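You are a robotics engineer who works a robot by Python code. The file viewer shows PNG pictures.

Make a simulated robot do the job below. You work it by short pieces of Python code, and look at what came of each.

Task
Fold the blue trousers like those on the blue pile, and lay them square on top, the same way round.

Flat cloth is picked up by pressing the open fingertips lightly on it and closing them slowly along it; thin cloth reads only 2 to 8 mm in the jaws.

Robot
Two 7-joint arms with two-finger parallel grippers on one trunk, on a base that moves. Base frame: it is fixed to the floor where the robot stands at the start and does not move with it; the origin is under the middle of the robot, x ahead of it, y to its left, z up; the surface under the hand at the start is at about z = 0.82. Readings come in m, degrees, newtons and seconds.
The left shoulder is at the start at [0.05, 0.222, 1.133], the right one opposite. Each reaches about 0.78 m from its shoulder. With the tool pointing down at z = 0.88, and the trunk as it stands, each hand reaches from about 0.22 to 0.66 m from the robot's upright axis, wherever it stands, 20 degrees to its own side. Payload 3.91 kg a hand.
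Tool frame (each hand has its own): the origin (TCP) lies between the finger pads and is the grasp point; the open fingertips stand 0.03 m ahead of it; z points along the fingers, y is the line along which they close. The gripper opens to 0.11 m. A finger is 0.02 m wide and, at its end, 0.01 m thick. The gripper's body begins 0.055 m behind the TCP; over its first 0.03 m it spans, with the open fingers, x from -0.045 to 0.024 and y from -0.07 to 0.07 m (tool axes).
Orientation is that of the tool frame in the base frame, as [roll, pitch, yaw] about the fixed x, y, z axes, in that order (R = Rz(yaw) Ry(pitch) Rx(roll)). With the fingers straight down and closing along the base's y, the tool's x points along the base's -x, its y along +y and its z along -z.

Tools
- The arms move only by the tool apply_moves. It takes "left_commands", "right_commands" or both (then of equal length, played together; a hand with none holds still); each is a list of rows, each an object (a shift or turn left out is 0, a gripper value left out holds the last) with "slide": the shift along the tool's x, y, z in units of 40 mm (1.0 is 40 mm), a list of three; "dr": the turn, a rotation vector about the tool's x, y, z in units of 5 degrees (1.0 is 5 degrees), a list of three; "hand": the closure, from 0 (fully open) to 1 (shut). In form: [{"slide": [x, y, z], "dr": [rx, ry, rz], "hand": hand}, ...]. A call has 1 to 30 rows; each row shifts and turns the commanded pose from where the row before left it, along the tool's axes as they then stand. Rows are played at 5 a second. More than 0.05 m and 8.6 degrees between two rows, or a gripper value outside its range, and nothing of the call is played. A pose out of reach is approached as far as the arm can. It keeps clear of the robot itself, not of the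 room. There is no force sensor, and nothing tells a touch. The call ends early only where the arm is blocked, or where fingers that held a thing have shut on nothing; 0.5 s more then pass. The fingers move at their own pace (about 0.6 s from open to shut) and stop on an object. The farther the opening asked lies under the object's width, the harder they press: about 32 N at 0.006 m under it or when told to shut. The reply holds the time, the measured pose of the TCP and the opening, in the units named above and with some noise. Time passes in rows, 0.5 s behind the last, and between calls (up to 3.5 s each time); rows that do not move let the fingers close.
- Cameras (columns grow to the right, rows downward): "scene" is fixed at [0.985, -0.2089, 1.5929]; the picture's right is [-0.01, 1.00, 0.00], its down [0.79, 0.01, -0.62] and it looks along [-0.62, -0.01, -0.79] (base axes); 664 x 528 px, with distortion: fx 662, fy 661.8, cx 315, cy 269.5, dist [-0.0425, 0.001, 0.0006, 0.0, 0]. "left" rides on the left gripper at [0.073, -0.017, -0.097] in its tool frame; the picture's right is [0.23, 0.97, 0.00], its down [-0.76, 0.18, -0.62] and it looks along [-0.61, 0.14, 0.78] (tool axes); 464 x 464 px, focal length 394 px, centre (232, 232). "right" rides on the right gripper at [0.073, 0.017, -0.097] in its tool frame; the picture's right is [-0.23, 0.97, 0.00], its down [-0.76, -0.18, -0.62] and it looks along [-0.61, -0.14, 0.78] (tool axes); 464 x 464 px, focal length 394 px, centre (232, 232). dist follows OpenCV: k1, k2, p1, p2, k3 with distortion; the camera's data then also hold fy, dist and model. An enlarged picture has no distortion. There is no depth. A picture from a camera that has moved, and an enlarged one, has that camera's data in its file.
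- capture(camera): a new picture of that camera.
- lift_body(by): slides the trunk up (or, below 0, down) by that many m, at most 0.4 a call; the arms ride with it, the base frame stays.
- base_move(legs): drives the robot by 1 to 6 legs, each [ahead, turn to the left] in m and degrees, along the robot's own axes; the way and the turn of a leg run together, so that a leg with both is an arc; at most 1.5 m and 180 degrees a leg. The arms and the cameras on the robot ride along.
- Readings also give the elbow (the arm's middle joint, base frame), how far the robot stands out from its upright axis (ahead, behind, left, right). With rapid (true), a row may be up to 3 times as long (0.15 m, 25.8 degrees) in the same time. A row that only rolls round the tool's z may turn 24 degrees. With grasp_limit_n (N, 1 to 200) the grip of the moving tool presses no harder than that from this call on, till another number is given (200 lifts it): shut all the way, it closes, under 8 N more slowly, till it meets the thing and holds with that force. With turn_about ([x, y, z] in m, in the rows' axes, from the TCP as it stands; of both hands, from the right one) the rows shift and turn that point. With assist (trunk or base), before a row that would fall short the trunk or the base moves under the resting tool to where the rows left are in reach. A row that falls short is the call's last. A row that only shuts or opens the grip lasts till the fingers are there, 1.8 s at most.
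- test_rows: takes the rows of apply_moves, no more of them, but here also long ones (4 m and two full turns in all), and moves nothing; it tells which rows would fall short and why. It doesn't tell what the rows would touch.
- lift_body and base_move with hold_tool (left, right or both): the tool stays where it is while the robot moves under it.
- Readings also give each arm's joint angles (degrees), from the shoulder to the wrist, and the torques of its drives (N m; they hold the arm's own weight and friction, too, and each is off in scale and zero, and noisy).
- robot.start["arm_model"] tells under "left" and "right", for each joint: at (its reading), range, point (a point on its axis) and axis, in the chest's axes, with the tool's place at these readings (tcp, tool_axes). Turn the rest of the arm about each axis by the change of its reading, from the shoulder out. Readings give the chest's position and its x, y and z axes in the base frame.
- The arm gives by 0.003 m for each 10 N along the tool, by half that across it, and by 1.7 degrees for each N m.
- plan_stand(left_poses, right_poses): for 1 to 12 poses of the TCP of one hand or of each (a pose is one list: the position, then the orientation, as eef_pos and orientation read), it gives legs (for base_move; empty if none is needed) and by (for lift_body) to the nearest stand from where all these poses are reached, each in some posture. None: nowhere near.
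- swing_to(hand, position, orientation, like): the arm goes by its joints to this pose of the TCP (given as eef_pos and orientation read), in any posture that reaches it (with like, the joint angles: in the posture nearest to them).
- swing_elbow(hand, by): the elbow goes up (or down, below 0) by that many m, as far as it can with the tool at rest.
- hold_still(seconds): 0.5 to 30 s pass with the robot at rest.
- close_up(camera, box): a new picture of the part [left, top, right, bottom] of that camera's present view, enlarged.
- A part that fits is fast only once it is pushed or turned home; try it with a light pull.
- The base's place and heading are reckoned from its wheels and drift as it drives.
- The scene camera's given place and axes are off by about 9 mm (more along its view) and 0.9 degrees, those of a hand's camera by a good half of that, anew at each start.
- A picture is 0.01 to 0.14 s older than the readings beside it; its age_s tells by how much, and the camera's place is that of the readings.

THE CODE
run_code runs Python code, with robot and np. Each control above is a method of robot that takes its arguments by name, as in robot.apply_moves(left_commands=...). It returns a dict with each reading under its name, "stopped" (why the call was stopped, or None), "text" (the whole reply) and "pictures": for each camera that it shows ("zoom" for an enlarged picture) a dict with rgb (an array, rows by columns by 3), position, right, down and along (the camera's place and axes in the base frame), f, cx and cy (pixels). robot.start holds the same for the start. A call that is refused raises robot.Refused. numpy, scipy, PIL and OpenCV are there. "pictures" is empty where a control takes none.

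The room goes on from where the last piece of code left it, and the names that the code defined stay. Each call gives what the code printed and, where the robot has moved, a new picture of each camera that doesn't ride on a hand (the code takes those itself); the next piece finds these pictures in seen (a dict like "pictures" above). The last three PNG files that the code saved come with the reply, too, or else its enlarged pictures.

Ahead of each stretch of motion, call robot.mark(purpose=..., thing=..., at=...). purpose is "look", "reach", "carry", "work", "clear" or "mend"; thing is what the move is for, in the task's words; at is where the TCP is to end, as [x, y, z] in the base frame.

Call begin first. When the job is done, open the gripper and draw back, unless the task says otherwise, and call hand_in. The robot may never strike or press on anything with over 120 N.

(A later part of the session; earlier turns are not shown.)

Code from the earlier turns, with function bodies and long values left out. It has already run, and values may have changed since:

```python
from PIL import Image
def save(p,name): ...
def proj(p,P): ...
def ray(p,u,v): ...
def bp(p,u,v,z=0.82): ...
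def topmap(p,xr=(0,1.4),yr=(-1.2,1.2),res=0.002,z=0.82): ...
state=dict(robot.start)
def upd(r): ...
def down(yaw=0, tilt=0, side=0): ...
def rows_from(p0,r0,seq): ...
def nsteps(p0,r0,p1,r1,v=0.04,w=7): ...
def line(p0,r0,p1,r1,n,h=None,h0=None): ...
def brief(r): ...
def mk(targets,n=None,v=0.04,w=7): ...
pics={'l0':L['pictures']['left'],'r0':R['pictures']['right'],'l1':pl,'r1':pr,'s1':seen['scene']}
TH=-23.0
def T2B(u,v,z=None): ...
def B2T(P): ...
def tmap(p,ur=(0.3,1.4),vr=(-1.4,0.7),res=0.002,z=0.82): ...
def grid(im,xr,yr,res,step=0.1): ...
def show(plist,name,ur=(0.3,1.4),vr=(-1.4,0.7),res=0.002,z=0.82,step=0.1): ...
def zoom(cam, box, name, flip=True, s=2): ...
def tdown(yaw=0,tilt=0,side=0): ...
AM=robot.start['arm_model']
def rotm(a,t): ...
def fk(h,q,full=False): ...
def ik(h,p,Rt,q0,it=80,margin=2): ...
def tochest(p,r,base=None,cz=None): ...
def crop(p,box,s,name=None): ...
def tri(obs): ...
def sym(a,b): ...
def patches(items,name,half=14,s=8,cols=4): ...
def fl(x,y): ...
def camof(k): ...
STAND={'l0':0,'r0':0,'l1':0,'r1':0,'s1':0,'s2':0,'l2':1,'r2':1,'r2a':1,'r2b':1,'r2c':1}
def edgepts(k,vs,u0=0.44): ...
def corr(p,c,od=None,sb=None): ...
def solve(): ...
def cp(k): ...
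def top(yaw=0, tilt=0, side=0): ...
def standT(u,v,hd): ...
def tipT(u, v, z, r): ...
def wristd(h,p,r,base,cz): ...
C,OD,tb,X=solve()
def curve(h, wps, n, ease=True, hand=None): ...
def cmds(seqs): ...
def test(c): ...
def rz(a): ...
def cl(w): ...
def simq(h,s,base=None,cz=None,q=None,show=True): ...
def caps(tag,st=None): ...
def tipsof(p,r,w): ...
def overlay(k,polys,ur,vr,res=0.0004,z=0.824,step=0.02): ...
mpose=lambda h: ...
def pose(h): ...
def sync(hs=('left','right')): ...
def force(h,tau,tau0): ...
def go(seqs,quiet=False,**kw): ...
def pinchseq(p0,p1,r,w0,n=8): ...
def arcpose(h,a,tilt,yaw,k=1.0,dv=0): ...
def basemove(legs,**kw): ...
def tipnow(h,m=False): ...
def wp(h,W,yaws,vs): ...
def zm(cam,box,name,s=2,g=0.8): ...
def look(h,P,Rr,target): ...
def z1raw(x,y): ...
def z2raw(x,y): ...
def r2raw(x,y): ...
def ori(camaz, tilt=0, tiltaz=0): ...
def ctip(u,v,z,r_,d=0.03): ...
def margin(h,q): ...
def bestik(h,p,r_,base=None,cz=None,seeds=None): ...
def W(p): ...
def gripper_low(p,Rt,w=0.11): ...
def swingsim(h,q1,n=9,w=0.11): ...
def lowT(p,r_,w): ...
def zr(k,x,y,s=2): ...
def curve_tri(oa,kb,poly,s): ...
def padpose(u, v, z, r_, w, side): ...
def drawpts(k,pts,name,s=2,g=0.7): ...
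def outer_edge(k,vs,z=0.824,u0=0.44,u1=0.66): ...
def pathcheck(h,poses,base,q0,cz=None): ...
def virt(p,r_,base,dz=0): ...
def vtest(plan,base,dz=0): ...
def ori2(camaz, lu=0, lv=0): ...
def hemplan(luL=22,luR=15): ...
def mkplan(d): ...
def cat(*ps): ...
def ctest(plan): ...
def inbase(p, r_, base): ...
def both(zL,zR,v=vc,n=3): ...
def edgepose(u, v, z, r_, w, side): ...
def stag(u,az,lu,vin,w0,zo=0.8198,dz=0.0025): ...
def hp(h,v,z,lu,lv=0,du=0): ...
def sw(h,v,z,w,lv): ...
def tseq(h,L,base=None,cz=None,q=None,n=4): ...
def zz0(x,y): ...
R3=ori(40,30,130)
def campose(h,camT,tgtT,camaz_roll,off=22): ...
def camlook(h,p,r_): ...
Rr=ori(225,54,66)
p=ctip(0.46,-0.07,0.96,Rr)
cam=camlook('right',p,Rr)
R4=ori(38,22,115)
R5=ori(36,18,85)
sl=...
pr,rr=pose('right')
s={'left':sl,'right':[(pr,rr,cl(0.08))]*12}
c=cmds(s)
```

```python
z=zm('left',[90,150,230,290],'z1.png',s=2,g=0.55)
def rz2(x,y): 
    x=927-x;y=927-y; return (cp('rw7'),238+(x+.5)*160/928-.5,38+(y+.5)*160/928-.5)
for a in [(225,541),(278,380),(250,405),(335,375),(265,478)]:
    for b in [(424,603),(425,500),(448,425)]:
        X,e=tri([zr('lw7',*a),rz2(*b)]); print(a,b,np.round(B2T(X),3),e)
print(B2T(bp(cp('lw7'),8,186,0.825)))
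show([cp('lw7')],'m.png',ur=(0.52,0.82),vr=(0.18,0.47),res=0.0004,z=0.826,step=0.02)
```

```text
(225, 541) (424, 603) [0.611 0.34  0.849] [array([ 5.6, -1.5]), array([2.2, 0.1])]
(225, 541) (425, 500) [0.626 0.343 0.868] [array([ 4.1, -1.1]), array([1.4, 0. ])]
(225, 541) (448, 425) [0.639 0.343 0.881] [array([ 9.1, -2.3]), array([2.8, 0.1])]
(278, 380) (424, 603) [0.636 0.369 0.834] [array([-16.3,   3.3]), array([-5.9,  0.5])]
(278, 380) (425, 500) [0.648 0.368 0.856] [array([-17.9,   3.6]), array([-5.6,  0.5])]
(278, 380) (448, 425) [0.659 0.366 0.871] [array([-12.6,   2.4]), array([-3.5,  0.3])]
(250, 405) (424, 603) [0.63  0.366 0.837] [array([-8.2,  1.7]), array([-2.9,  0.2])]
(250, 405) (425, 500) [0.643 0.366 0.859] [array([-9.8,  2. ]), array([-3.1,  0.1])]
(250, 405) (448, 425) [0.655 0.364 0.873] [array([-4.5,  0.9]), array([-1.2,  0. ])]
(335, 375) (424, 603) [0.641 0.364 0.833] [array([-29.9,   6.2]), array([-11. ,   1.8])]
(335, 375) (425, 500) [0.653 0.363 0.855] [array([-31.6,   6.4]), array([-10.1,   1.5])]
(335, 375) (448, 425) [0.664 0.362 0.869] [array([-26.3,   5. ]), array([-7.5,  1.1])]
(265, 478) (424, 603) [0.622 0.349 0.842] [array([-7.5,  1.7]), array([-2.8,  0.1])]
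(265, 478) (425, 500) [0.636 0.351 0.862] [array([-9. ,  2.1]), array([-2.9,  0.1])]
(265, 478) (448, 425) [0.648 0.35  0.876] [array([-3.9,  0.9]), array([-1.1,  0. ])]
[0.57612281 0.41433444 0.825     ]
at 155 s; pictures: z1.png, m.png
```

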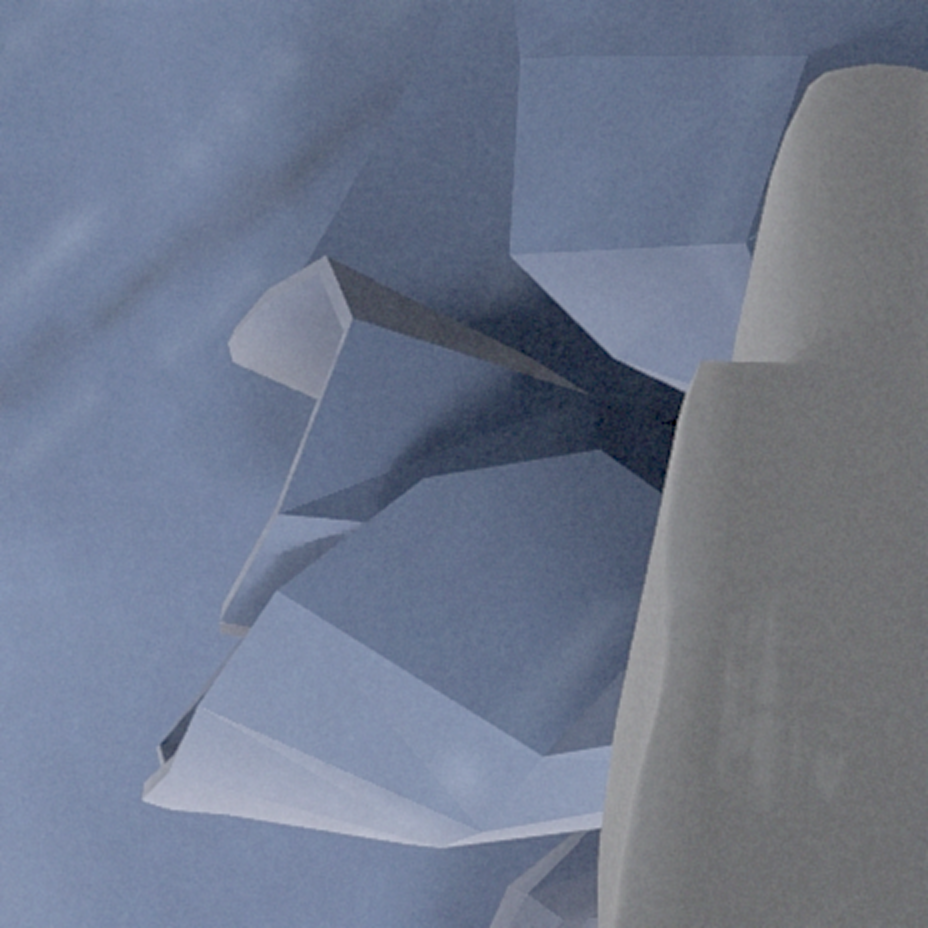

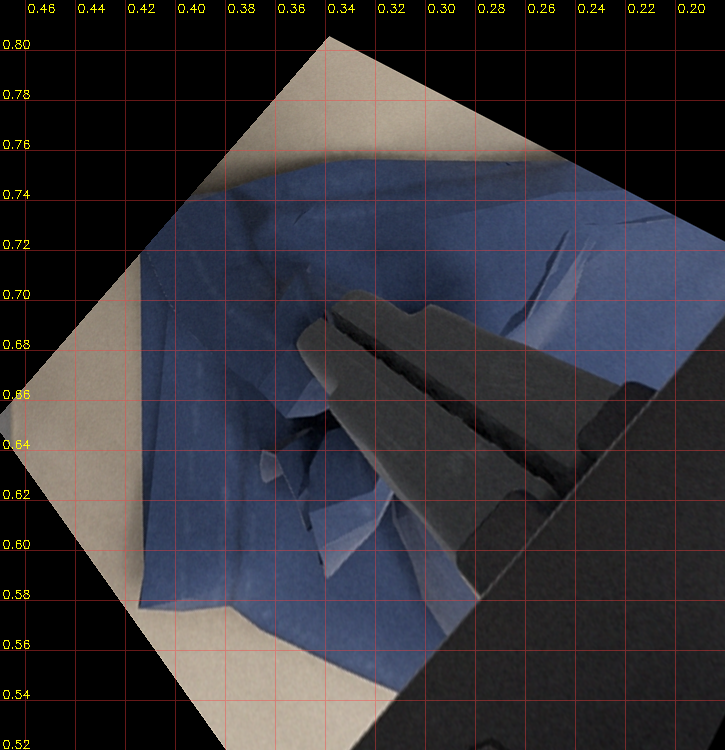

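```python
R6=ori(28,14,75); R7=ori(22,12,60)
robot.mark(purpose='mend',thing='top waist corner of the blue trousers',at=ctip(0.695,0.358,0.833,R7).tolist())
sl=curve('left',[(0.55,ctip(0.706,0.345,0.85,R6),R6),(1,ctip(0.695,0.358,0.833,R7),R7)],9)
s={'left':sl}
c=cmds(s)
if test(c):
    r=go(s); print(r['left_joint angles'])
    caps('w8')
    z=zm('right',[238,38,398,198],'z2.png',s=2,g=0.6)
    im=np.array(Image.open('z2.png'))[::-1,::-1]; Image.fromarray(im).save('z2.png')
    show([cp('lw8')],'r.png',ur=(0.52,0.82),vr=(0.18,0.47),res=0.0004,z=0.826,step=0.02)
```

```text
left_commands 9 max step 0.008 m 2.2 deg
every row is in reach
left tcpT [0.6925 0.3527 0.8633] err mm [0.6 0.1 1. ] ang [ 0.  -0.1 -0.1] w 0.002 tau [10.69, 1.25, 5.35, -1.52, 0.03, 0.12, -0.03]
[80.3, 60.3, -91.6, 58.4, 80.3, -73.1, -155.7]
at 158 s; pictures: scene, l.png, z2.png, r.png
```

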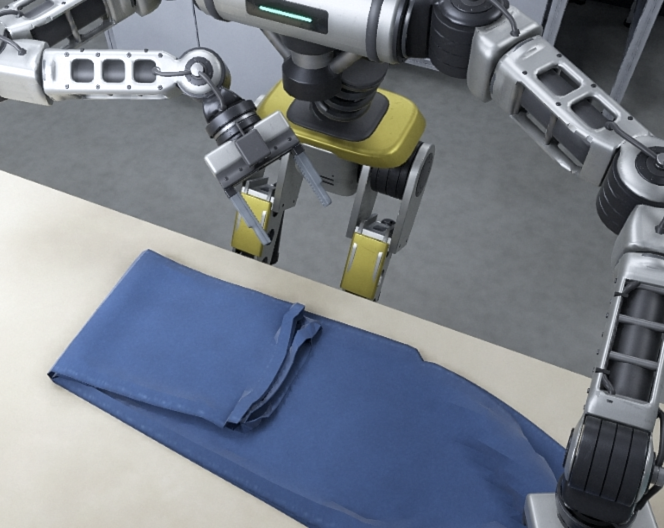

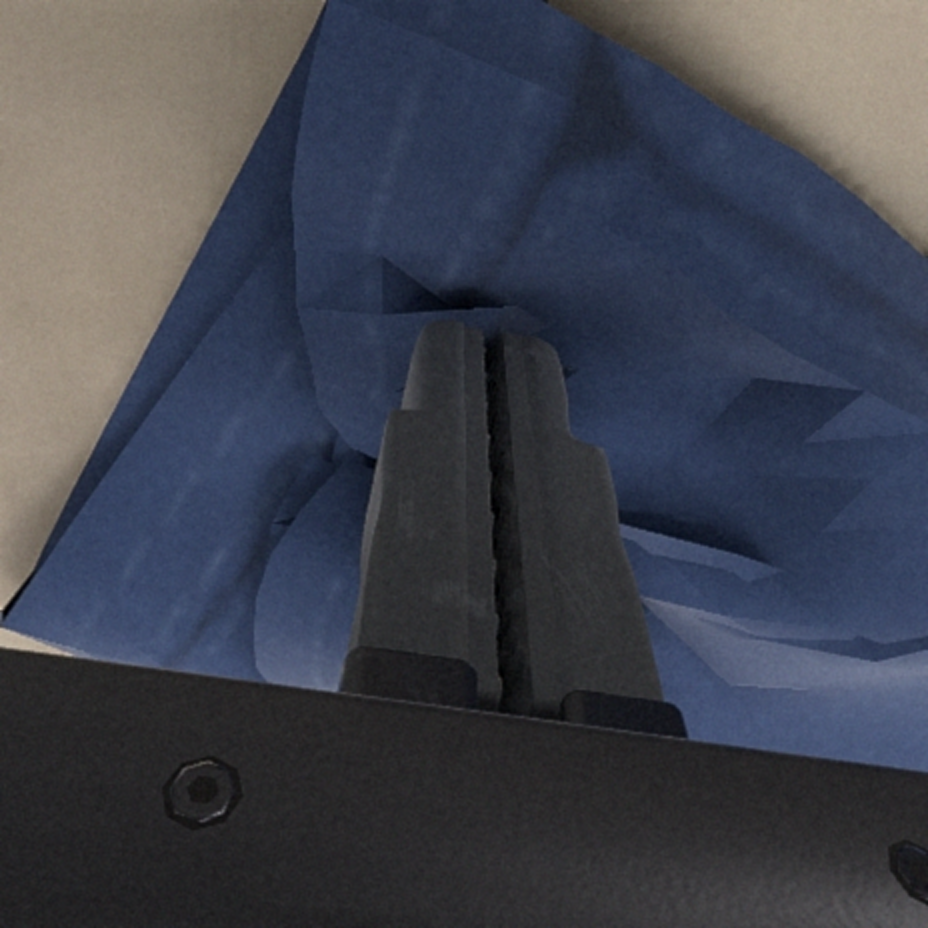

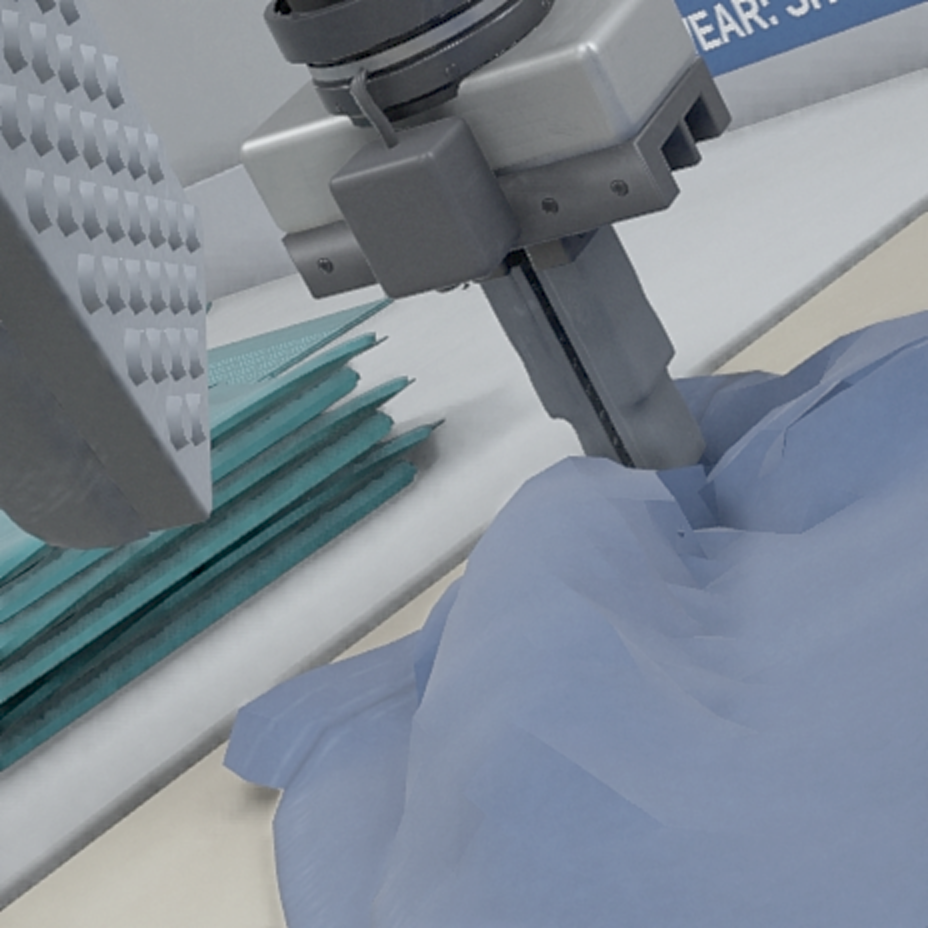

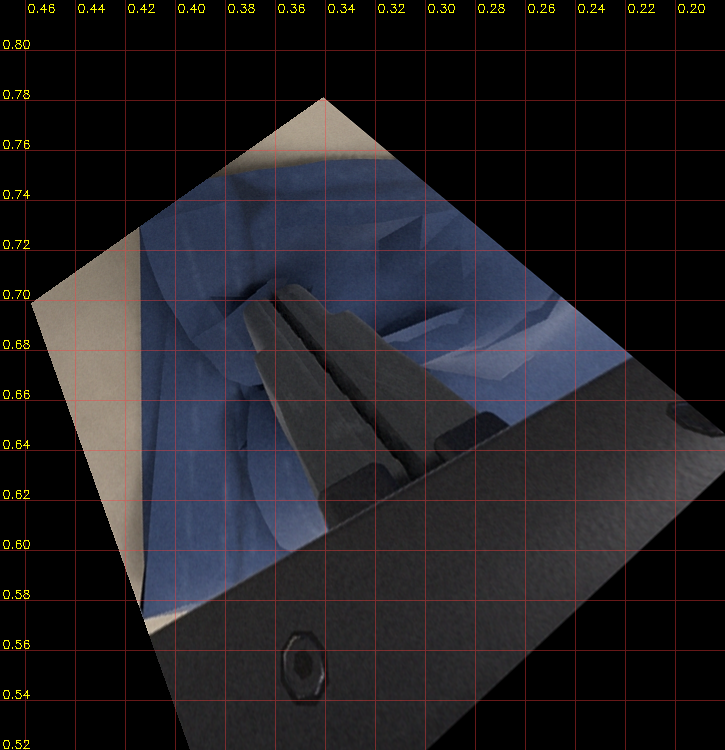

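```python
R8=ori(85,12,50)
p,rr=pose('left')
robot.mark(purpose='clear',thing='waistband of the blue trousers',at=ctip(0.66,0.33,0.95,R8).tolist())
sl=[(p,rr,cl(0.02))]*2+curve('left',[(0.25,ctip(0.695,0.356,0.865,R7),R7),(1,ctip(0.66,0.33,0.95,R8),R8)],13,hand=([0,0.3,1],[cl(0.02),cl(0.025),cl(0.06)]))
s={'left':sl}
c=cmds(s)
if test(c):
    r=go(s); print(r['left_joint angles'])
    caps('w9')
    z=zm('right',[238,38,398,198],'z2.png',s=2,g=0.6)
    im=np.array(Image.open('z2.png'))[::-1,::-1]; Image.fromarray(im).save('z2.png')
    show([cp('lw9')],'r.png',ur=(0.48,0.82),vr=(0.14,0.47),res=0.0004,z=0.826,step=0.02)
```

```text
left_commands 15 max step 0.012 m 8.1 deg
every row is in reach
left tcpT [0.6564 0.3252 0.9802] err mm [0.4 0.  0.9] ang [ 0.  -0.2 -0. ] w 0.0608 tau [10.4, -1.83, 6.19, -0.76, -0.05, 0.05, -0.03]
[91.1, 70.8, -85.2, 79.1, 78.8, -89.7, -85.5]
at 162 s; pictures: scene, l.png, z2.png, r.png
```

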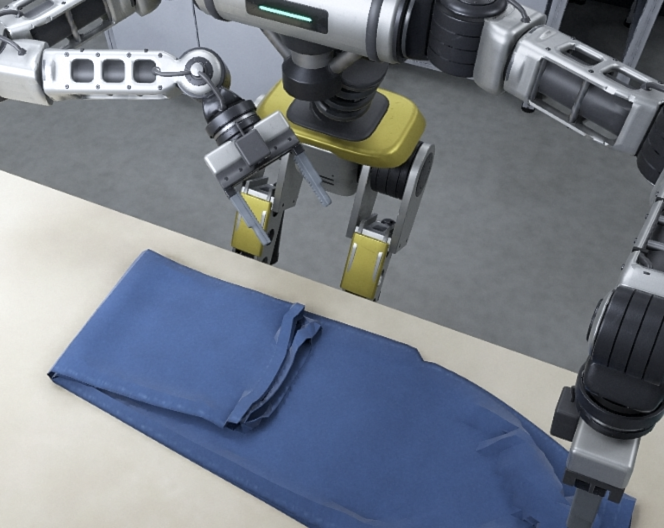

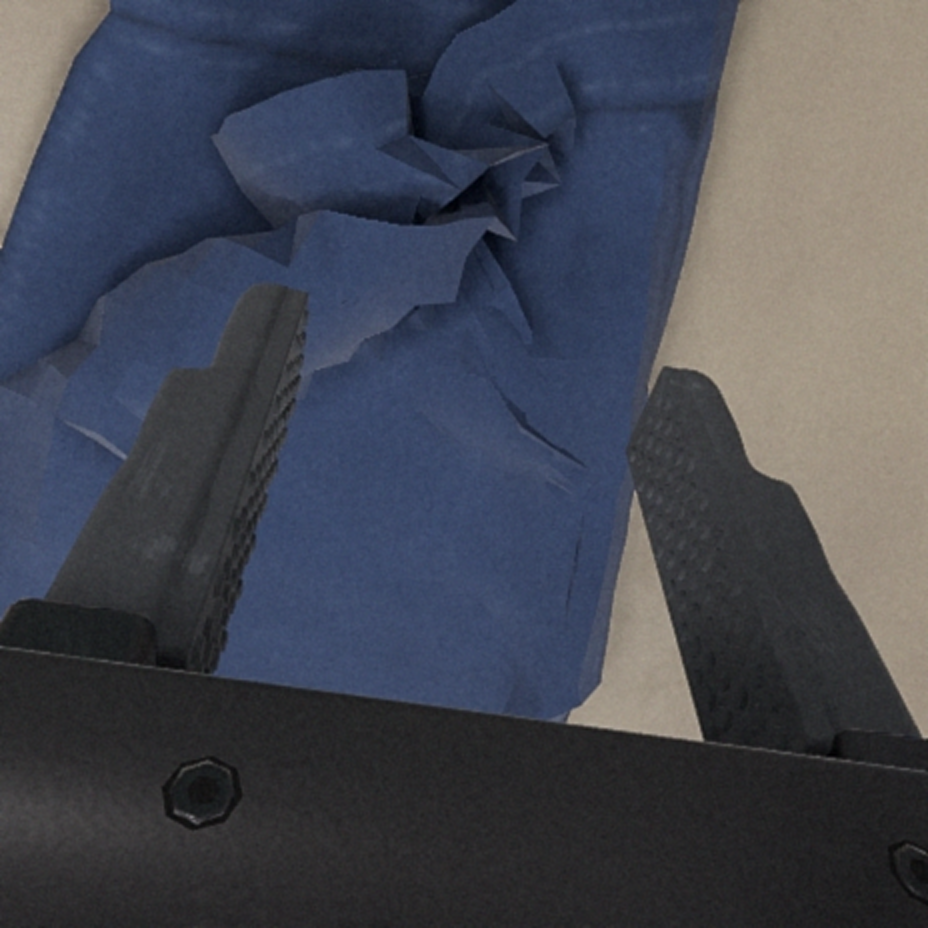

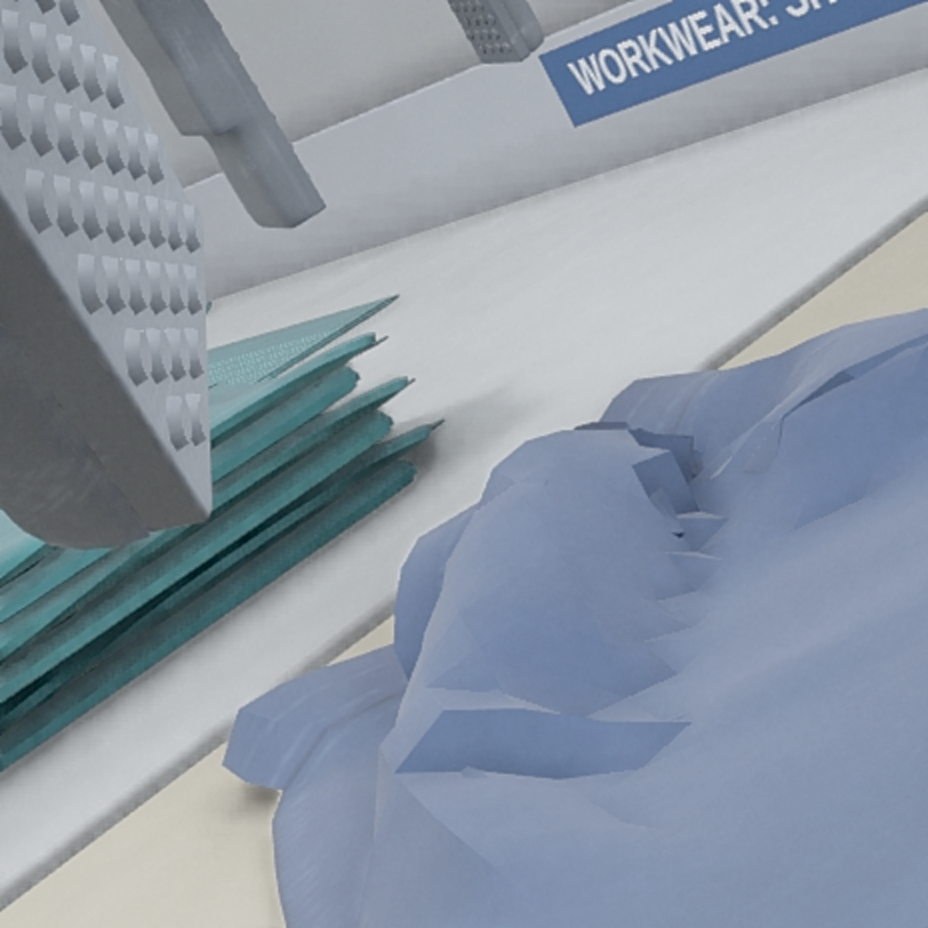

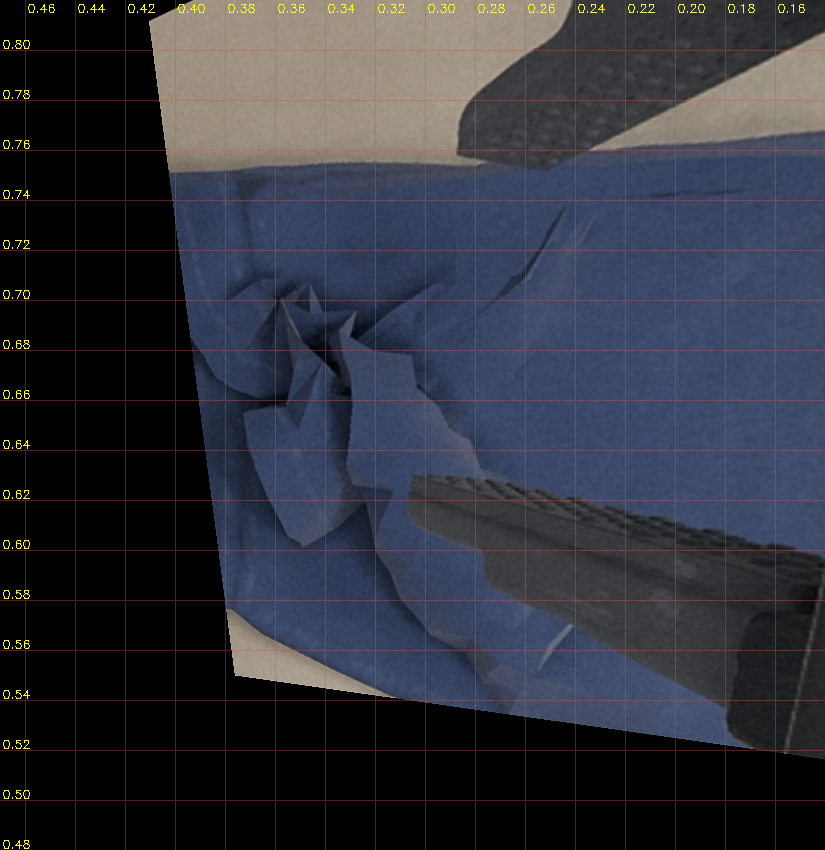

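```python
z=zm('left',[80,0,300,220],'z1.png',s=2,g=0.55)
def rz2(k,x,y): 
    x=927-x;y=927-y; return (cp(k),238+(x+.5)*160/928-.5,38+(y+.5)*160/928-.5)
for b in [(400,570),(394,645),(408,680),(420,538)]:
    X,e=tri([zr('lw9',212,139),rz2('rw9',*b)]); print(b,np.round(B2T(X),3),e)
for r_ in (curve('right',[(0.5,ctip(0.55,-0.15,1.0,ori(-80,25,20)),ori(-80,25,20)),(1,ctip(0.66,-0.2,1.0,ori(-55,20,-55)),ori(-55,20,-55))],16),):
    simq('right',r_)
print(AM['right']['range'])
```

```text
(400, 570) [0.611 0.35  0.855] [array([11.6,  6.7]), array([ 4.2, -2.3])]
(394, 645) [0.605 0.35  0.841] [array([3.6, 2. ]), array([ 1.4, -0.8])]
(408, 680) [0.604 0.349 0.832] [array([3. , 1.7]), array([ 1.2, -0.7])]
(420, 538) [0.614 0.349 0.86 ] [array([18.4, 10.9]), array([ 6.6, -3.6])]
right 4 [ 107.   25. -100.  130.   71.  -52.   46.] 0.0 0.0
right 8 [ 120.   16. -104.  117.   89.  -67.    1.] 0.0 0.0
right 12 [ 118.   10. -107.   94.  101.  -79.  -36.] 0.0 0.0
right 16 [ 115.    1. -110.   74.  102.  -89.  -60.] 0.0 0.0
[[-66.0, 170.0], [-23.0, 147.0], [-147.0, 147.0], [2.0, 144.0], [-164.0, 164.0], [-115.0, 115.0], [-172.0, 172.0]]
at 162 s; pictures: z1.png
```

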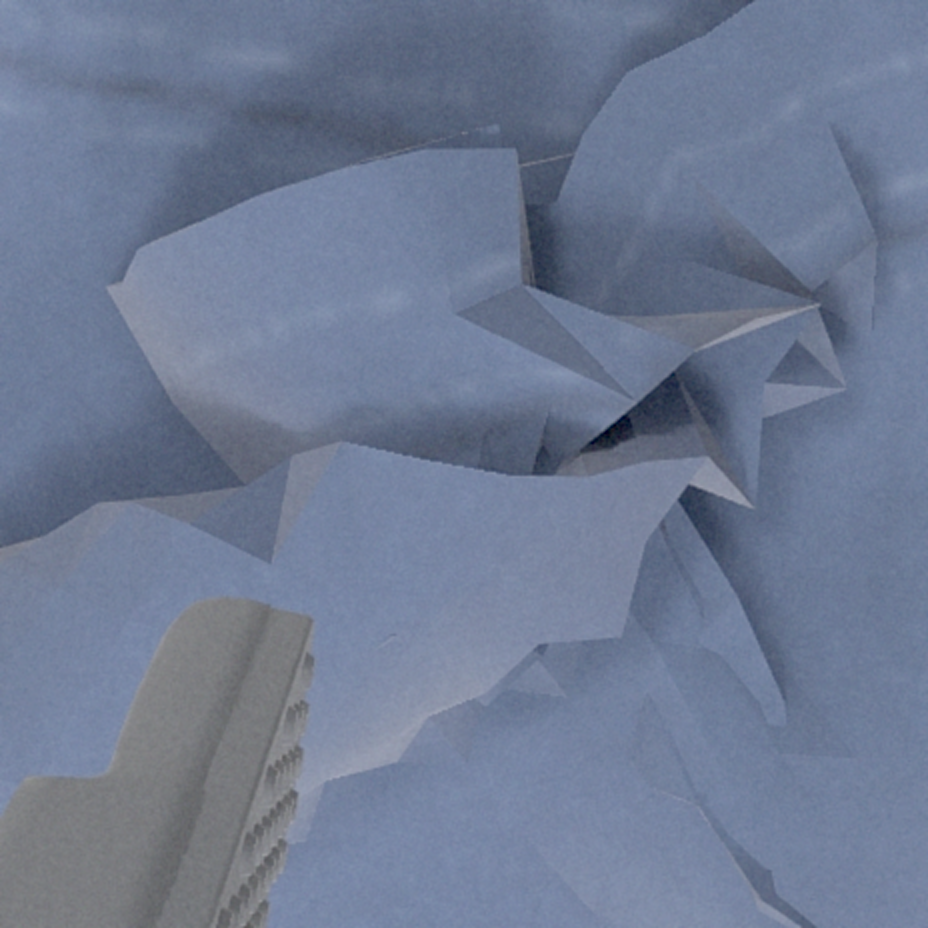

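```python
z=zm('scene',[200,30,470,330],'z1.png',s=1.8,g=0.8); pics['trunk']=z; STAND['trunk']=0
print(z['rgb'].shape, Image.open('z1.png').size)
print(robot.start['text'][:1500] if 'text' in robot.start else robot.start.keys())
```

```text
(524, 664, 3) (1195, 943)
clock: 0.0
left_eef_pos: [0.4035, -0.0115, 1.1551]
left_orientation: [180.0, 0.0, -179.9]
left_width: 0.11
left_joint angles: [125.1, 9.6, -95.8, 80.2, -56.0, 96.3, -109.2]
left_joint torques: [11.52, 0.88, 5.16, -3.44, 0.19, -0.06, 0.04]
left_elbow: [0.294, 0.252, 1.302]
right_eef_pos: [0.2719, -0.3843, 1.0973]
right_orientation: [179.9, -0.1, -179.9]
right_width: 0.11
right_joint angles: [46.3, 94.0, -13.8, 122.9, -68.4, 115.1, -144.4]
right_joint torques: [3.37, 7.8, 6.02, -2.78, 0.15, 0.04, -0.04]
right_elbow: [0.052, -0.519, 1.158]
trunk travel left (down, up): [-0.375, 0.107]
robot x, y, heading: [-0.0016, 0.0012, -0.1]
stands out: [0.45, 0.29, 0.31, 0.58]
chest position: [0.0, 0.0, 1.1332]
chest axes: [[1.0, 0.0, 0.0], [0.0, 1.0, 0.0], [0.0, 0.0, 1.0]]
at 162 s; pictures: z1.png
```

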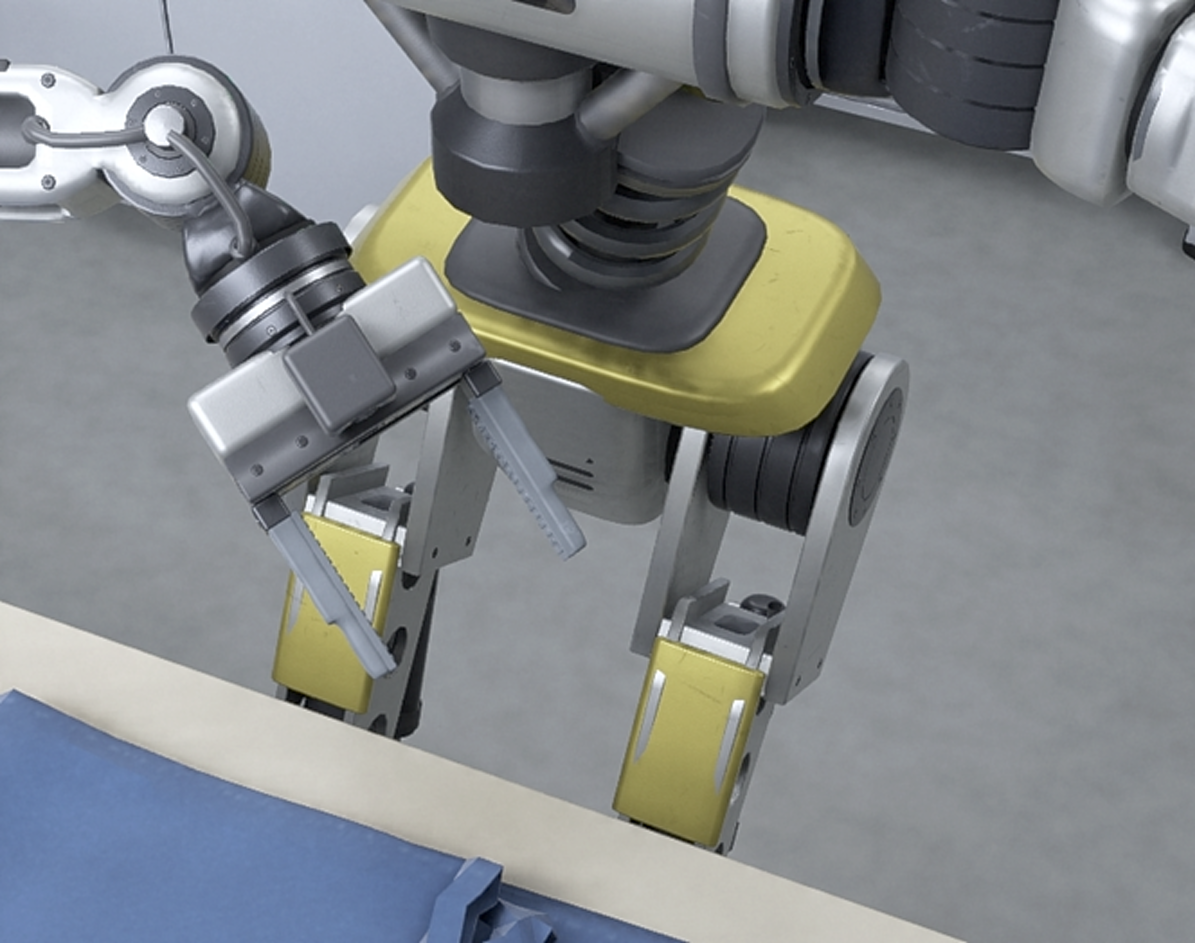

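```python
from scipy.optimize import least_squares
zc=corr(pics['trunk'],C['scene']) if 'scene' in C else cp('trunk')
b=state['robot x, y, heading']
def RB(x,y,z): return rz(b[2]).apply([x,y,z])+[b[0],b[1],0]
def sym(a,c):
    a=(np.array(a)+.5)/1.8-.5;c=(np.array(c)+.5)/1.8-.5
    f=lambda x: np.r_[proj(zc,RB(x[0],x[1],x[2]))[0]-a,proj(zc,RB(x[0],-x[1],x[2]))[0]-c]
    r=least_squares(f,[0,0.1,0.7]); return np.round(r.x,3),np.round(r.fun,1)
print(sym((762,680),(305,515)),sym((722,845),(273,680)),sym((895,360),(365,208)),sym((660,640),(398,545)))
for z_ in(0.75,0.8,0.85):
    for px in[(810,425),(880,300),(700,425),(905,370),(560,520)]:
        P=bp(zc,px[0]/1.8,px[1]/1.8,z_); print(z_,px,np.round(rz(-b[2]).apply(P-[b[0],b[1],0]),3))
```

```text
(array([0.043, 0.153, 0.676]), array([ 0.2, -0.6, -0.2,  0.7])) (array([0.094, 0.156, 0.575]), array([-0.6,  1.5,  0.6, -1.6])) (array([-0.082,  0.167,  0.821]), array([-0.7,  2.3,  0.7, -2.5])) (array([0.042, 0.088, 0.677]), array([ 0.2, -0.5, -0.2,  0.5]))
0.75 (810, 425) [-0.091  0.122  0.75 ]
0.75 (880, 300) [-0.219  0.12   0.75 ]
0.75 (700, 425) [-0.063  0.064  0.75 ]
0.75 (905, 370) [-0.162  0.156  0.75 ]
0.75 (560, 520) [0.046 0.023 0.75 ]
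0.8 (810, 425) [-0.037  0.137  0.8  ]
0.8 (880, 300) [-0.157  0.135  0.8  ]
0.8 (700, 425) [-0.01   0.082  0.8  ]
0.8 (905, 370) [-0.104  0.169  0.8  ]
0.8 (560, 520) [0.092 0.045 0.8  ]
0.85 (810, 425) [0.018 0.153 0.85 ]
0.85 (880, 300) [-0.095  0.151  0.85 ]
0.85 (700, 425) [0.043 0.101 0.85 ]
0.85 (905, 370) [-0.045  0.183  0.85 ]
0.85 (560, 520) [0.138 0.066 0.85 ]
at 162 s; pictures: none, as the robot has not moved
```

```python
def armgeo(h,q,base,cz):
    p,Rt,pts,axs=fk(h,q,True); f=lambda x:B2T(rz(base[2]).apply(x)+[base[0],base[1],cz])
    return [f(pts[1]),f(pts[3]),f(pts[5]),f(p-0.07*Rt[:,2])]
def segd(a,b,c,d):
    t=np.linspace(0,1,15)[:,None]; P=a+(b-a)*t; Q=c+(d-c)*t; return np.linalg.norm(P[:,None]-Q[None],axis=2).min()
def armd(gl,gr): return min(segd(gl[i],gl[i+1],gr[j],gr[j+1]) for i in range(3) for j in range(3))
def ikel(h,p,r_,base,cz,q):
    # ik that keeps the elbow level with the shoulder as the controller seems to
    return ik(h,*tochest(p,r_,base,cz),q)
def sim2(steps,ql,qr,cz=1.133):
    for name,st,L,R_ in steps:
        b=standT(*st); pl,pr=ctip(*L),ctip(*R_)
        ql,el,al=ik('left',*tochest(pl,L[3],b,cz),ql); qr,er,ar=ik('right',*tochest(pr,R_[3],b,cz),qr)
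        print(name,st,'L',np.round(ql).astype(int),'%.3f'%el,'wd%.2f'%wristd('left',pl,L[3],b,cz),'R',np.round(qr).astype(int),'%.3f'%er,'wd%.2f'%wristd('right',pr,R_[3],b,cz),'d %.3f'%armd(armgeo('left',ql,b,cz),armgeo('right',qr,b,cz)))
    return ql,qr
A=(0.235,-0.045,57); A1=(0.15,-0.176,57); A2=(0.15,-0.176,33); Bq=(0.15,-0.176,0)
UN,UF=0.603,0.729
def both(v,z,lu,lv,lun=None): return (UN,v,z,ori2(180,lu if lun is None else lun,lv)),(UF,v,z,ori2(0,lu,lv))
steps=[('pinch',A,*both(0.38,0.821,20,5)),('lift',A,*both(0.28,0.92,25,-5)),('lift',A,*both(0.17,1.02,30,-10)),('H1',A,*both(0.10,1.08,33,-10)),('H1',A1,*both(0.10,1.08,33,-10)),('H1',A2,*both(0.10,1.08,33,-10)),
('apex',A2,*both(0.02,1.13,35,0)),('H2',A2,*both(-0.07,1.11,35,5)),('H2',Bq,*both(-0.07,1.11,35,5)),('lay',Bq,*both(-0.15,1.04,30,15)),('lay',Bq,*both(-0.25,0.94,24,22)),('lay',Bq,*both(-0.307,0.85,20,25))]
ql0=[91,70,-85,79,79,-90,20]; qr0=[115,1,-110,74,102,-89,-60]
sim2(steps,ql0,qr0); print()
sim2(steps,ql0,qr0,1.2);
```

```text
pinch (0.235, -0.045, 57) L [ 77   2 -91  61  73 -63   4] 0.000 wd0.52 R [  93   13 -122   55   89  -65  -76] 0.000 wd0.54 d 0.118
lift (0.235, -0.045, 57) L [ 83   5 -84  81  78 -69  20] 0.000 wd0.47 R [ 111   26 -125   84   90  -80  -70] 0.000 wd0.46 d 0.114
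lift (0.235, -0.045, 57) L [ 90  -1 -76  93  80 -74  40] 0.000 wd0.43 R [ 130   40 -127  108   92  -94  -69] 0.000 wd0.38 d 0.109
H1 (0.235, -0.045, 57) L [ 98  -8 -72  94  81 -77  51] 0.000 wd0.43 R [ 144   51 -127  120   94 -104  -72] 0.000 wd0.33 d 0.106
H1 (0.15, -0.176, 57) L [ 96 -12 -71  59  86 -74  18] 0.000 wd0.53 R [ 128   32 -126   79   90  -94  -90] 0.000 wd0.48 d 0.106
H1 (0.15, -0.176, 33) L [ 94  23 -71  90  82 -78  38] 0.000 wd0.44 R [ 113   -8 -117   37   93  -90 -111] 0.000 wd0.57 d 0.096
apex (0.15, -0.176, 33) L [104  10 -73  90  78 -86  48] 0.000 wd0.44 R [ 127   17 -115   74   92  -85  -96] 0.000 wd0.49 d 0.102
H2 (0.15, -0.176, 33) L [107  -5 -77  87  74 -88  58] 0.000 wd0.45 R [ 133   37 -117   98   88  -81  -89] 0.000 wd0.41 d 0.103
H2 (0.15, -0.176, 0) L [ 107   33  -77  116   77 -104   77] 0.000 wd0.34 R [ 119   -9 -104   57   94  -72 -111] 0.000 wd0.53 d 0.093
lay (0.15, -0.176, 0) L [ 104   12  -87  104   74 -107   83] 0.000 wd0.39 R [ 114   13 -106   81   91  -59 -105] 0.000 wd0.47 d 0.102
lay (0.15, -0.176, 0) L [  95  -13  -96   76   71 -104   82] 0.000 wd0.49 R [ 103   32 -109   89   91  -47 -117] 0.000 wd0.45 d 0.098
lay (0.15, -0.176, 0) L [  79  -21  -97   60   59 -100   78] 0.029 wd0.56 R [  91   39 -110   83   97  -40 -134] 0.000 wd0.46 d 0.112

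pinch (0.235, -0.045, 57) L [ 71  -1 -94  53  71 -56   1] 0.000 wd0.54 R [  84    9 -123   46   88  -59  -77] 0.000 wd0.56 d 0.118
lift (0.235, -0.045, 57) L [ 77   5 -88  79  74 -63  19] 0.000 wd0.48 R [ 104   24 -128   82   86  -74  -66] 0.000 wd0.47 d 0.114
lift (0.235, -0.045, 57) L [ 83   0 -82  95  73 -69  40] 0.000 wd0.43 R [ 124   39 -132  110   87  -87  -63] 0.000 wd0.37 d 0.109
H1 (0.235, -0.045, 57) L [ 90  -7 -78  99  72 -73  53] 0.000 wd0.41 R [ 139   51 -134  124   87  -96  -65] 0.000 wd0.31 d 0.106
H1 (0.15, -0.176, 57) L [ 89 -10 -75  64  82 -69  19] 0.000 wd0.52 R [ 123   33 -131   84   88  -87  -84] 0.000 wd0.46 d 0.106
H1 (0.15, -0.176, 33) L [ 87  25 -75  94  76 -72  39] 0.000 wd0.43 R [ 109   -6 -120   45   91  -85 -103] 0.000 wd0.56 d 0.102
apex (0.15, -0.176, 33) L [ 97  12 -78  96  71 -81  52] 0.000 wd0.42 R [ 123   18 -119   81   89  -79  -88] 0.000 wd0.47 d 0.103
H2 (0.15, -0.176, 33) L [100  -4 -82  93  67 -85  62] 0.000 wd0.43 R [ 129   37 -123  104   82  -74  -82] 0.000 wd0.39 d 0.103
H2 (0.15, -0.176, 0) L [ 100   35  -81  122   69 -100   82] 0.000 wd0.32 R [ 115   -8 -109   64   89  -66 -104] 0.000 wd0.52 d 0.098
lay (0.15, -0.176, 0) L [  96   12  -91  106   65 -104   87] 0.000 wd0.38 R [ 109   13 -112   83   84  -52  -99] 0.000 wd0.46 d 0.106
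lay (0.15, -0.176, 0) L [  86  -13 -100   74   63 -100   83] 0.000 wd0.49 R [  98   30 -116   87   86  -38 -114] 0.000 wd0.45 d 0.100
lay (0.15, -0.176, 0) L [ 67 -21 -95  55  46 -97  76] 0.033 wd0.57 R [  85   35 -114   77   98  -31 -137] 0.000 wd0.48 d 0.118
at 162 s; pictures: none, as the robot has not moved
```

```python
A=(0.235,-0.04,59.5); A1=(0.139,-0.204,59.5); A2=(0.139,-0.204,36); Bq=(0.139,-0.204,-2)
steps=[('pinch',A,*both(0.38,0.821,18,5,22)),('lift',A,*both(0.28,0.92,25,-5,29)),('lift',A,*both(0.17,1.02,30,-10,35)),('H1',A,*both(0.10,1.08,33,-8,38)),('H1',A1,*both(0.10,1.08,33,-8,38)),('H1',A2,*both(0.10,1.08,33,-8,38)),
('apex',A2,*both(0.02,1.13,33,0,38)),('H2',A2,*both(-0.08,1.10,33,8,38)),('H2',Bq,*both(-0.08,1.10,33,8,38)),('lay',Bq,*both(-0.15,1.04,28,15,33)),('lay',Bq,*both(-0.25,0.94,22,22,27)),('lay',Bq,*both(-0.307,0.85,18,25,24))]
sim2(steps,ql0,qr0);
bA=standT(*A); bnow=state['robot x, y, heading']
RL=ori2(190,22,14); pL=ctip(0.585,0.27,0.96,RL)
RRa=ori2(0,18,5); pRa=ctip(0.735,0.26,0.98,RRa)
pR,RR=virt(pRa,RRa,bA); print(np.round(B2T(pR),3))
for st in [(0.16,-0.166,-2),(0.16,-0.166,30),(0.16,-0.166,59.5),A]: print(st,wristd('left',pL,RL,standT(*st),1.133))
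Rm=ori(-95,28,15)
s={'left':curve('left',[(1,pL,RL)],22,hand=([0,1],[cl(0.06),cl(0.036)])),'right':curve('right',[(0.5,ctip(0.57,-0.16,0.99,Rm),Rm),(1,pR,RR)],22,hand=([0,1],[cl(0.08),cl(0.045)]))}
c=cmds(s); test(c); ql=simq('left',s['left']); qr=simq('right',s['right'])
```

```text
pinch (0.235, -0.04, 59.5) L [ 77   0 -91  61  72 -61   3] 0.000 wd0.53 R [  94   19 -122   61   89  -64  -75] 0.000 wd0.53 d 0.127
lift (0.235, -0.04, 59.5) L [ 82   4 -84  83  76 -66  21] 0.000 wd0.46 R [ 112   31 -126   89   89  -81  -68] 0.000 wd0.45 d 0.121
lift (0.235, -0.04, 59.5) L [ 89  -2 -77  96  76 -70  42] 0.000 wd0.42 R [ 132   45 -128  112   91  -96  -68] 0.000 wd0.36 d 0.118
H1 (0.235, -0.04, 59.5) L [ 97 -10 -73  98  75 -75  53] 0.000 wd0.42 R [ 147   57 -129  124   92 -106  -71] 0.000 wd0.31 d 0.114
H1 (0.139, -0.204, 59.5) L [ 95 -14 -71  55  84 -69  12] 0.000 wd0.54 R [ 126   33 -127   75   90  -92  -92] 0.000 wd0.49 d 0.114
H1 (0.139, -0.204, 36) L [ 93  21 -71  87  79 -73  33] 0.000 wd0.45 R [ 110  -11 -118   25   93  -89 -115] 0.000 wd0.58 d 0.104
apex (0.139, -0.204, 36) L [103  10 -73  87  76 -82  43] 0.000 wd0.45 R [ 125   15 -115   66   94  -86  -99] 0.000 wd0.51 d 0.114
H2 (0.139, -0.204, 36) L [106  -6 -79  86  70 -85  55] 0.000 wd0.45 R [ 132   40 -118   97   88  -78  -89] 0.000 wd0.42 d 0.114
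H2 (0.139, -0.204, -2) L [ 107   38  -79  120   73 -104   76] 0.000 wd0.33 R [ 116  -16 -103   45   96  -71 -117] 0.000 wd0.56 d 0.103
lay (0.139, -0.204, -2) L [ 103   20  -87  110   70 -107   82] 0.000 wd0.37 R [ 111    4 -104   68   95  -61 -112] 0.000 wd0.51 d 0.114
lay (0.139, -0.204, -2) L [  94   -4  -96   85   67 -105   84] 0.000 wd0.46 R [ 100   23 -106   79   95  -50 -121] 0.000 wd0.48 d 0.111
lay (0.139, -0.204, -2) L [  83  -21 -104   60   63  -98   79] 0.000 wd0.53 R [  88   30 -106   75  100  -44 -137] 0.000 wd0.49 d 0.102
[ 0.654 -0.453  1.008]
(0.16, -0.166, -2) 0.3308085434841419
(0.16, -0.166, 30) 0.44460451568319487
(0.16, -0.166, 59.5) 0.5591302535921526
(0.235, -0.04, 59.5) 0.44684164783164915
left_commands 22 max step 0.006 m 5.9 deg
right_commands 22 max step 0.033 m 7.3 deg
every row is in reach
left 4 [ 90.  73. -84.  83.  80. -88. -70.] 0.0 0.0
left 8 [ 90.  78. -83.  92.  79. -86. -46.] 0.0 0.0
left 12 [ 89.  83. -83. 102.  78. -83. -18.] 0.0 0.0
left 16 [ 88.  87. -83. 110.  74. -81.   9.] 0.0 0.0
left 20 [ 88.  89. -83. 117.  71. -82.  31.] 0.0001 0.0
right 4 [ 98.  21. -97. 130.  57. -55.  64.] 0.0 0.0
right 8 [ 111.   18. -100.  120.   78.  -61.   35.] 0.0 0.0
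right 12 [ 117.   19. -105.  116.   85.  -70.    7.] 0.0 0.0
right 16 [ 118.   32. -110.  110.   92.  -76.  -29.] 0.0 0.0
right 20 [ 118.   42. -116.  101.   91.  -80.  -60.] 0.0 0.0
at 162 s; pictures: scene
```

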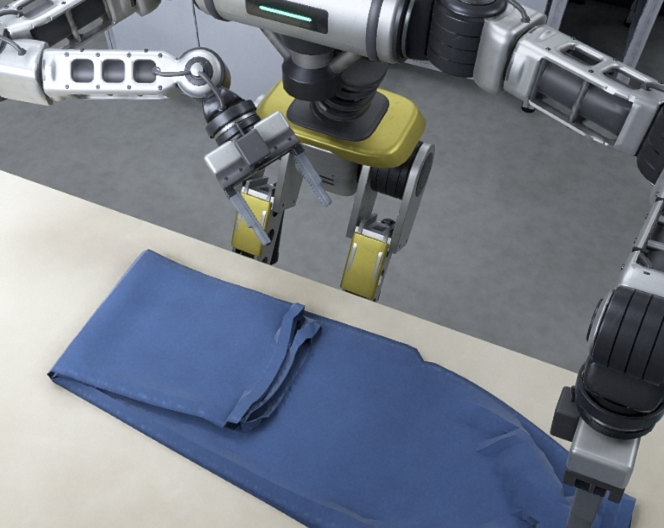

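```python
pRa=ctip(0.74,0.23,0.98,RRa); pR,RR=virt(pRa,RRa,bA)
s={'left':curve('left',[(1,pL,RL)],21,hand=([0,1],[cl(0.06),cl(0.036)])),'right':curve('right',[(0.5,ctip(0.57,-0.17,0.99,Rm),Rm),(1,pR,RR)],21,hand=([0,1],[cl(0.08),cl(0.045)]))}
c=cmds(s)
if test(c):
    robot.mark(purpose='reach',thing='waistband of the blue trousers',at=pRa.tolist())
    r=go(s)
    b=state['robot x, y, heading']; bT=B2T(b[:2]); d=np.array(A[:2])-bT; hd=np.degrees(np.arctan2(d[1],d[0])); print(bT,hd,np.linalg.norm(d))
    r=basemove([[0,float(hd-(b[2]-TH))],[float(np.linalg.norm(d)),0]],hold_tool='left'); print(r['text'][:300])
    caps('x0')
```

```text
left_commands 21 max step 0.006 m 6.2 deg
right_commands 21 max step 0.034 m 7.6 deg
every row is in reach
left tcpT [0.5743 0.2637 0.9877] err mm [0.6 0.4 0.7] ang [-0.1 -0.1 -0.2] w 0.0359 tau [6.31, -0.66, 6.12, -0.73, -0.2, 0.1, -0.02]
right tcpT [ 0.6304 -0.472   1.0085] err mm [-0.1 -0.   0.1] ang [-0.1  0.1 -0.1] w 0.0443 tau [9.84, -2.68, 7.43, -2.26, -0.38, -0.03, -0.01]
[ 0.15784823 -0.16558716] 58.43640754374626 0.1473924389566505
t 178.4 stopped None
left [0.6333, 0.0224, 0.9873] [169.2, 23.6, 162.3] 0.0359 q [91.5, 0.9, -86.7, 91.9, 68.4, -81.8, 41.5]
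right [0.7652, -0.0943, 1.0089] [-175.0, -18.0, -26.0] 0.0443 q [119.3, 52.1, -117.0, 105.0, 87.4, -84.0, -69.7]
base [0.2069, -0.1314, 35.4] out [0.52, 0.29, 0.29, 0.52] chest [0.2087, -0.1315, 1.1323] trunk [-0.374, 0.108]
standT [ 0.24179452 -0.04011207] 58.4
clock: 178.4
left_eef_pos: [0.6333, 0.0224, 0.9873]
left_orientation: [169.2, 23.6, 162.3]
left_width: 0.0359
left_joint angles: [91.5, 0.9, -86.7, 91.9, 68.4, -81.8, 41.5]
left_joint torques: [12.57, -1.31, 6.62, -1.08, -0.14, 0.14, -0.03]
left_elbow: [0.373, 0.238, 1.141]
right_eef_pos: [0.7652, -
at 178 s; pictures: scene, l.png, r.png
```

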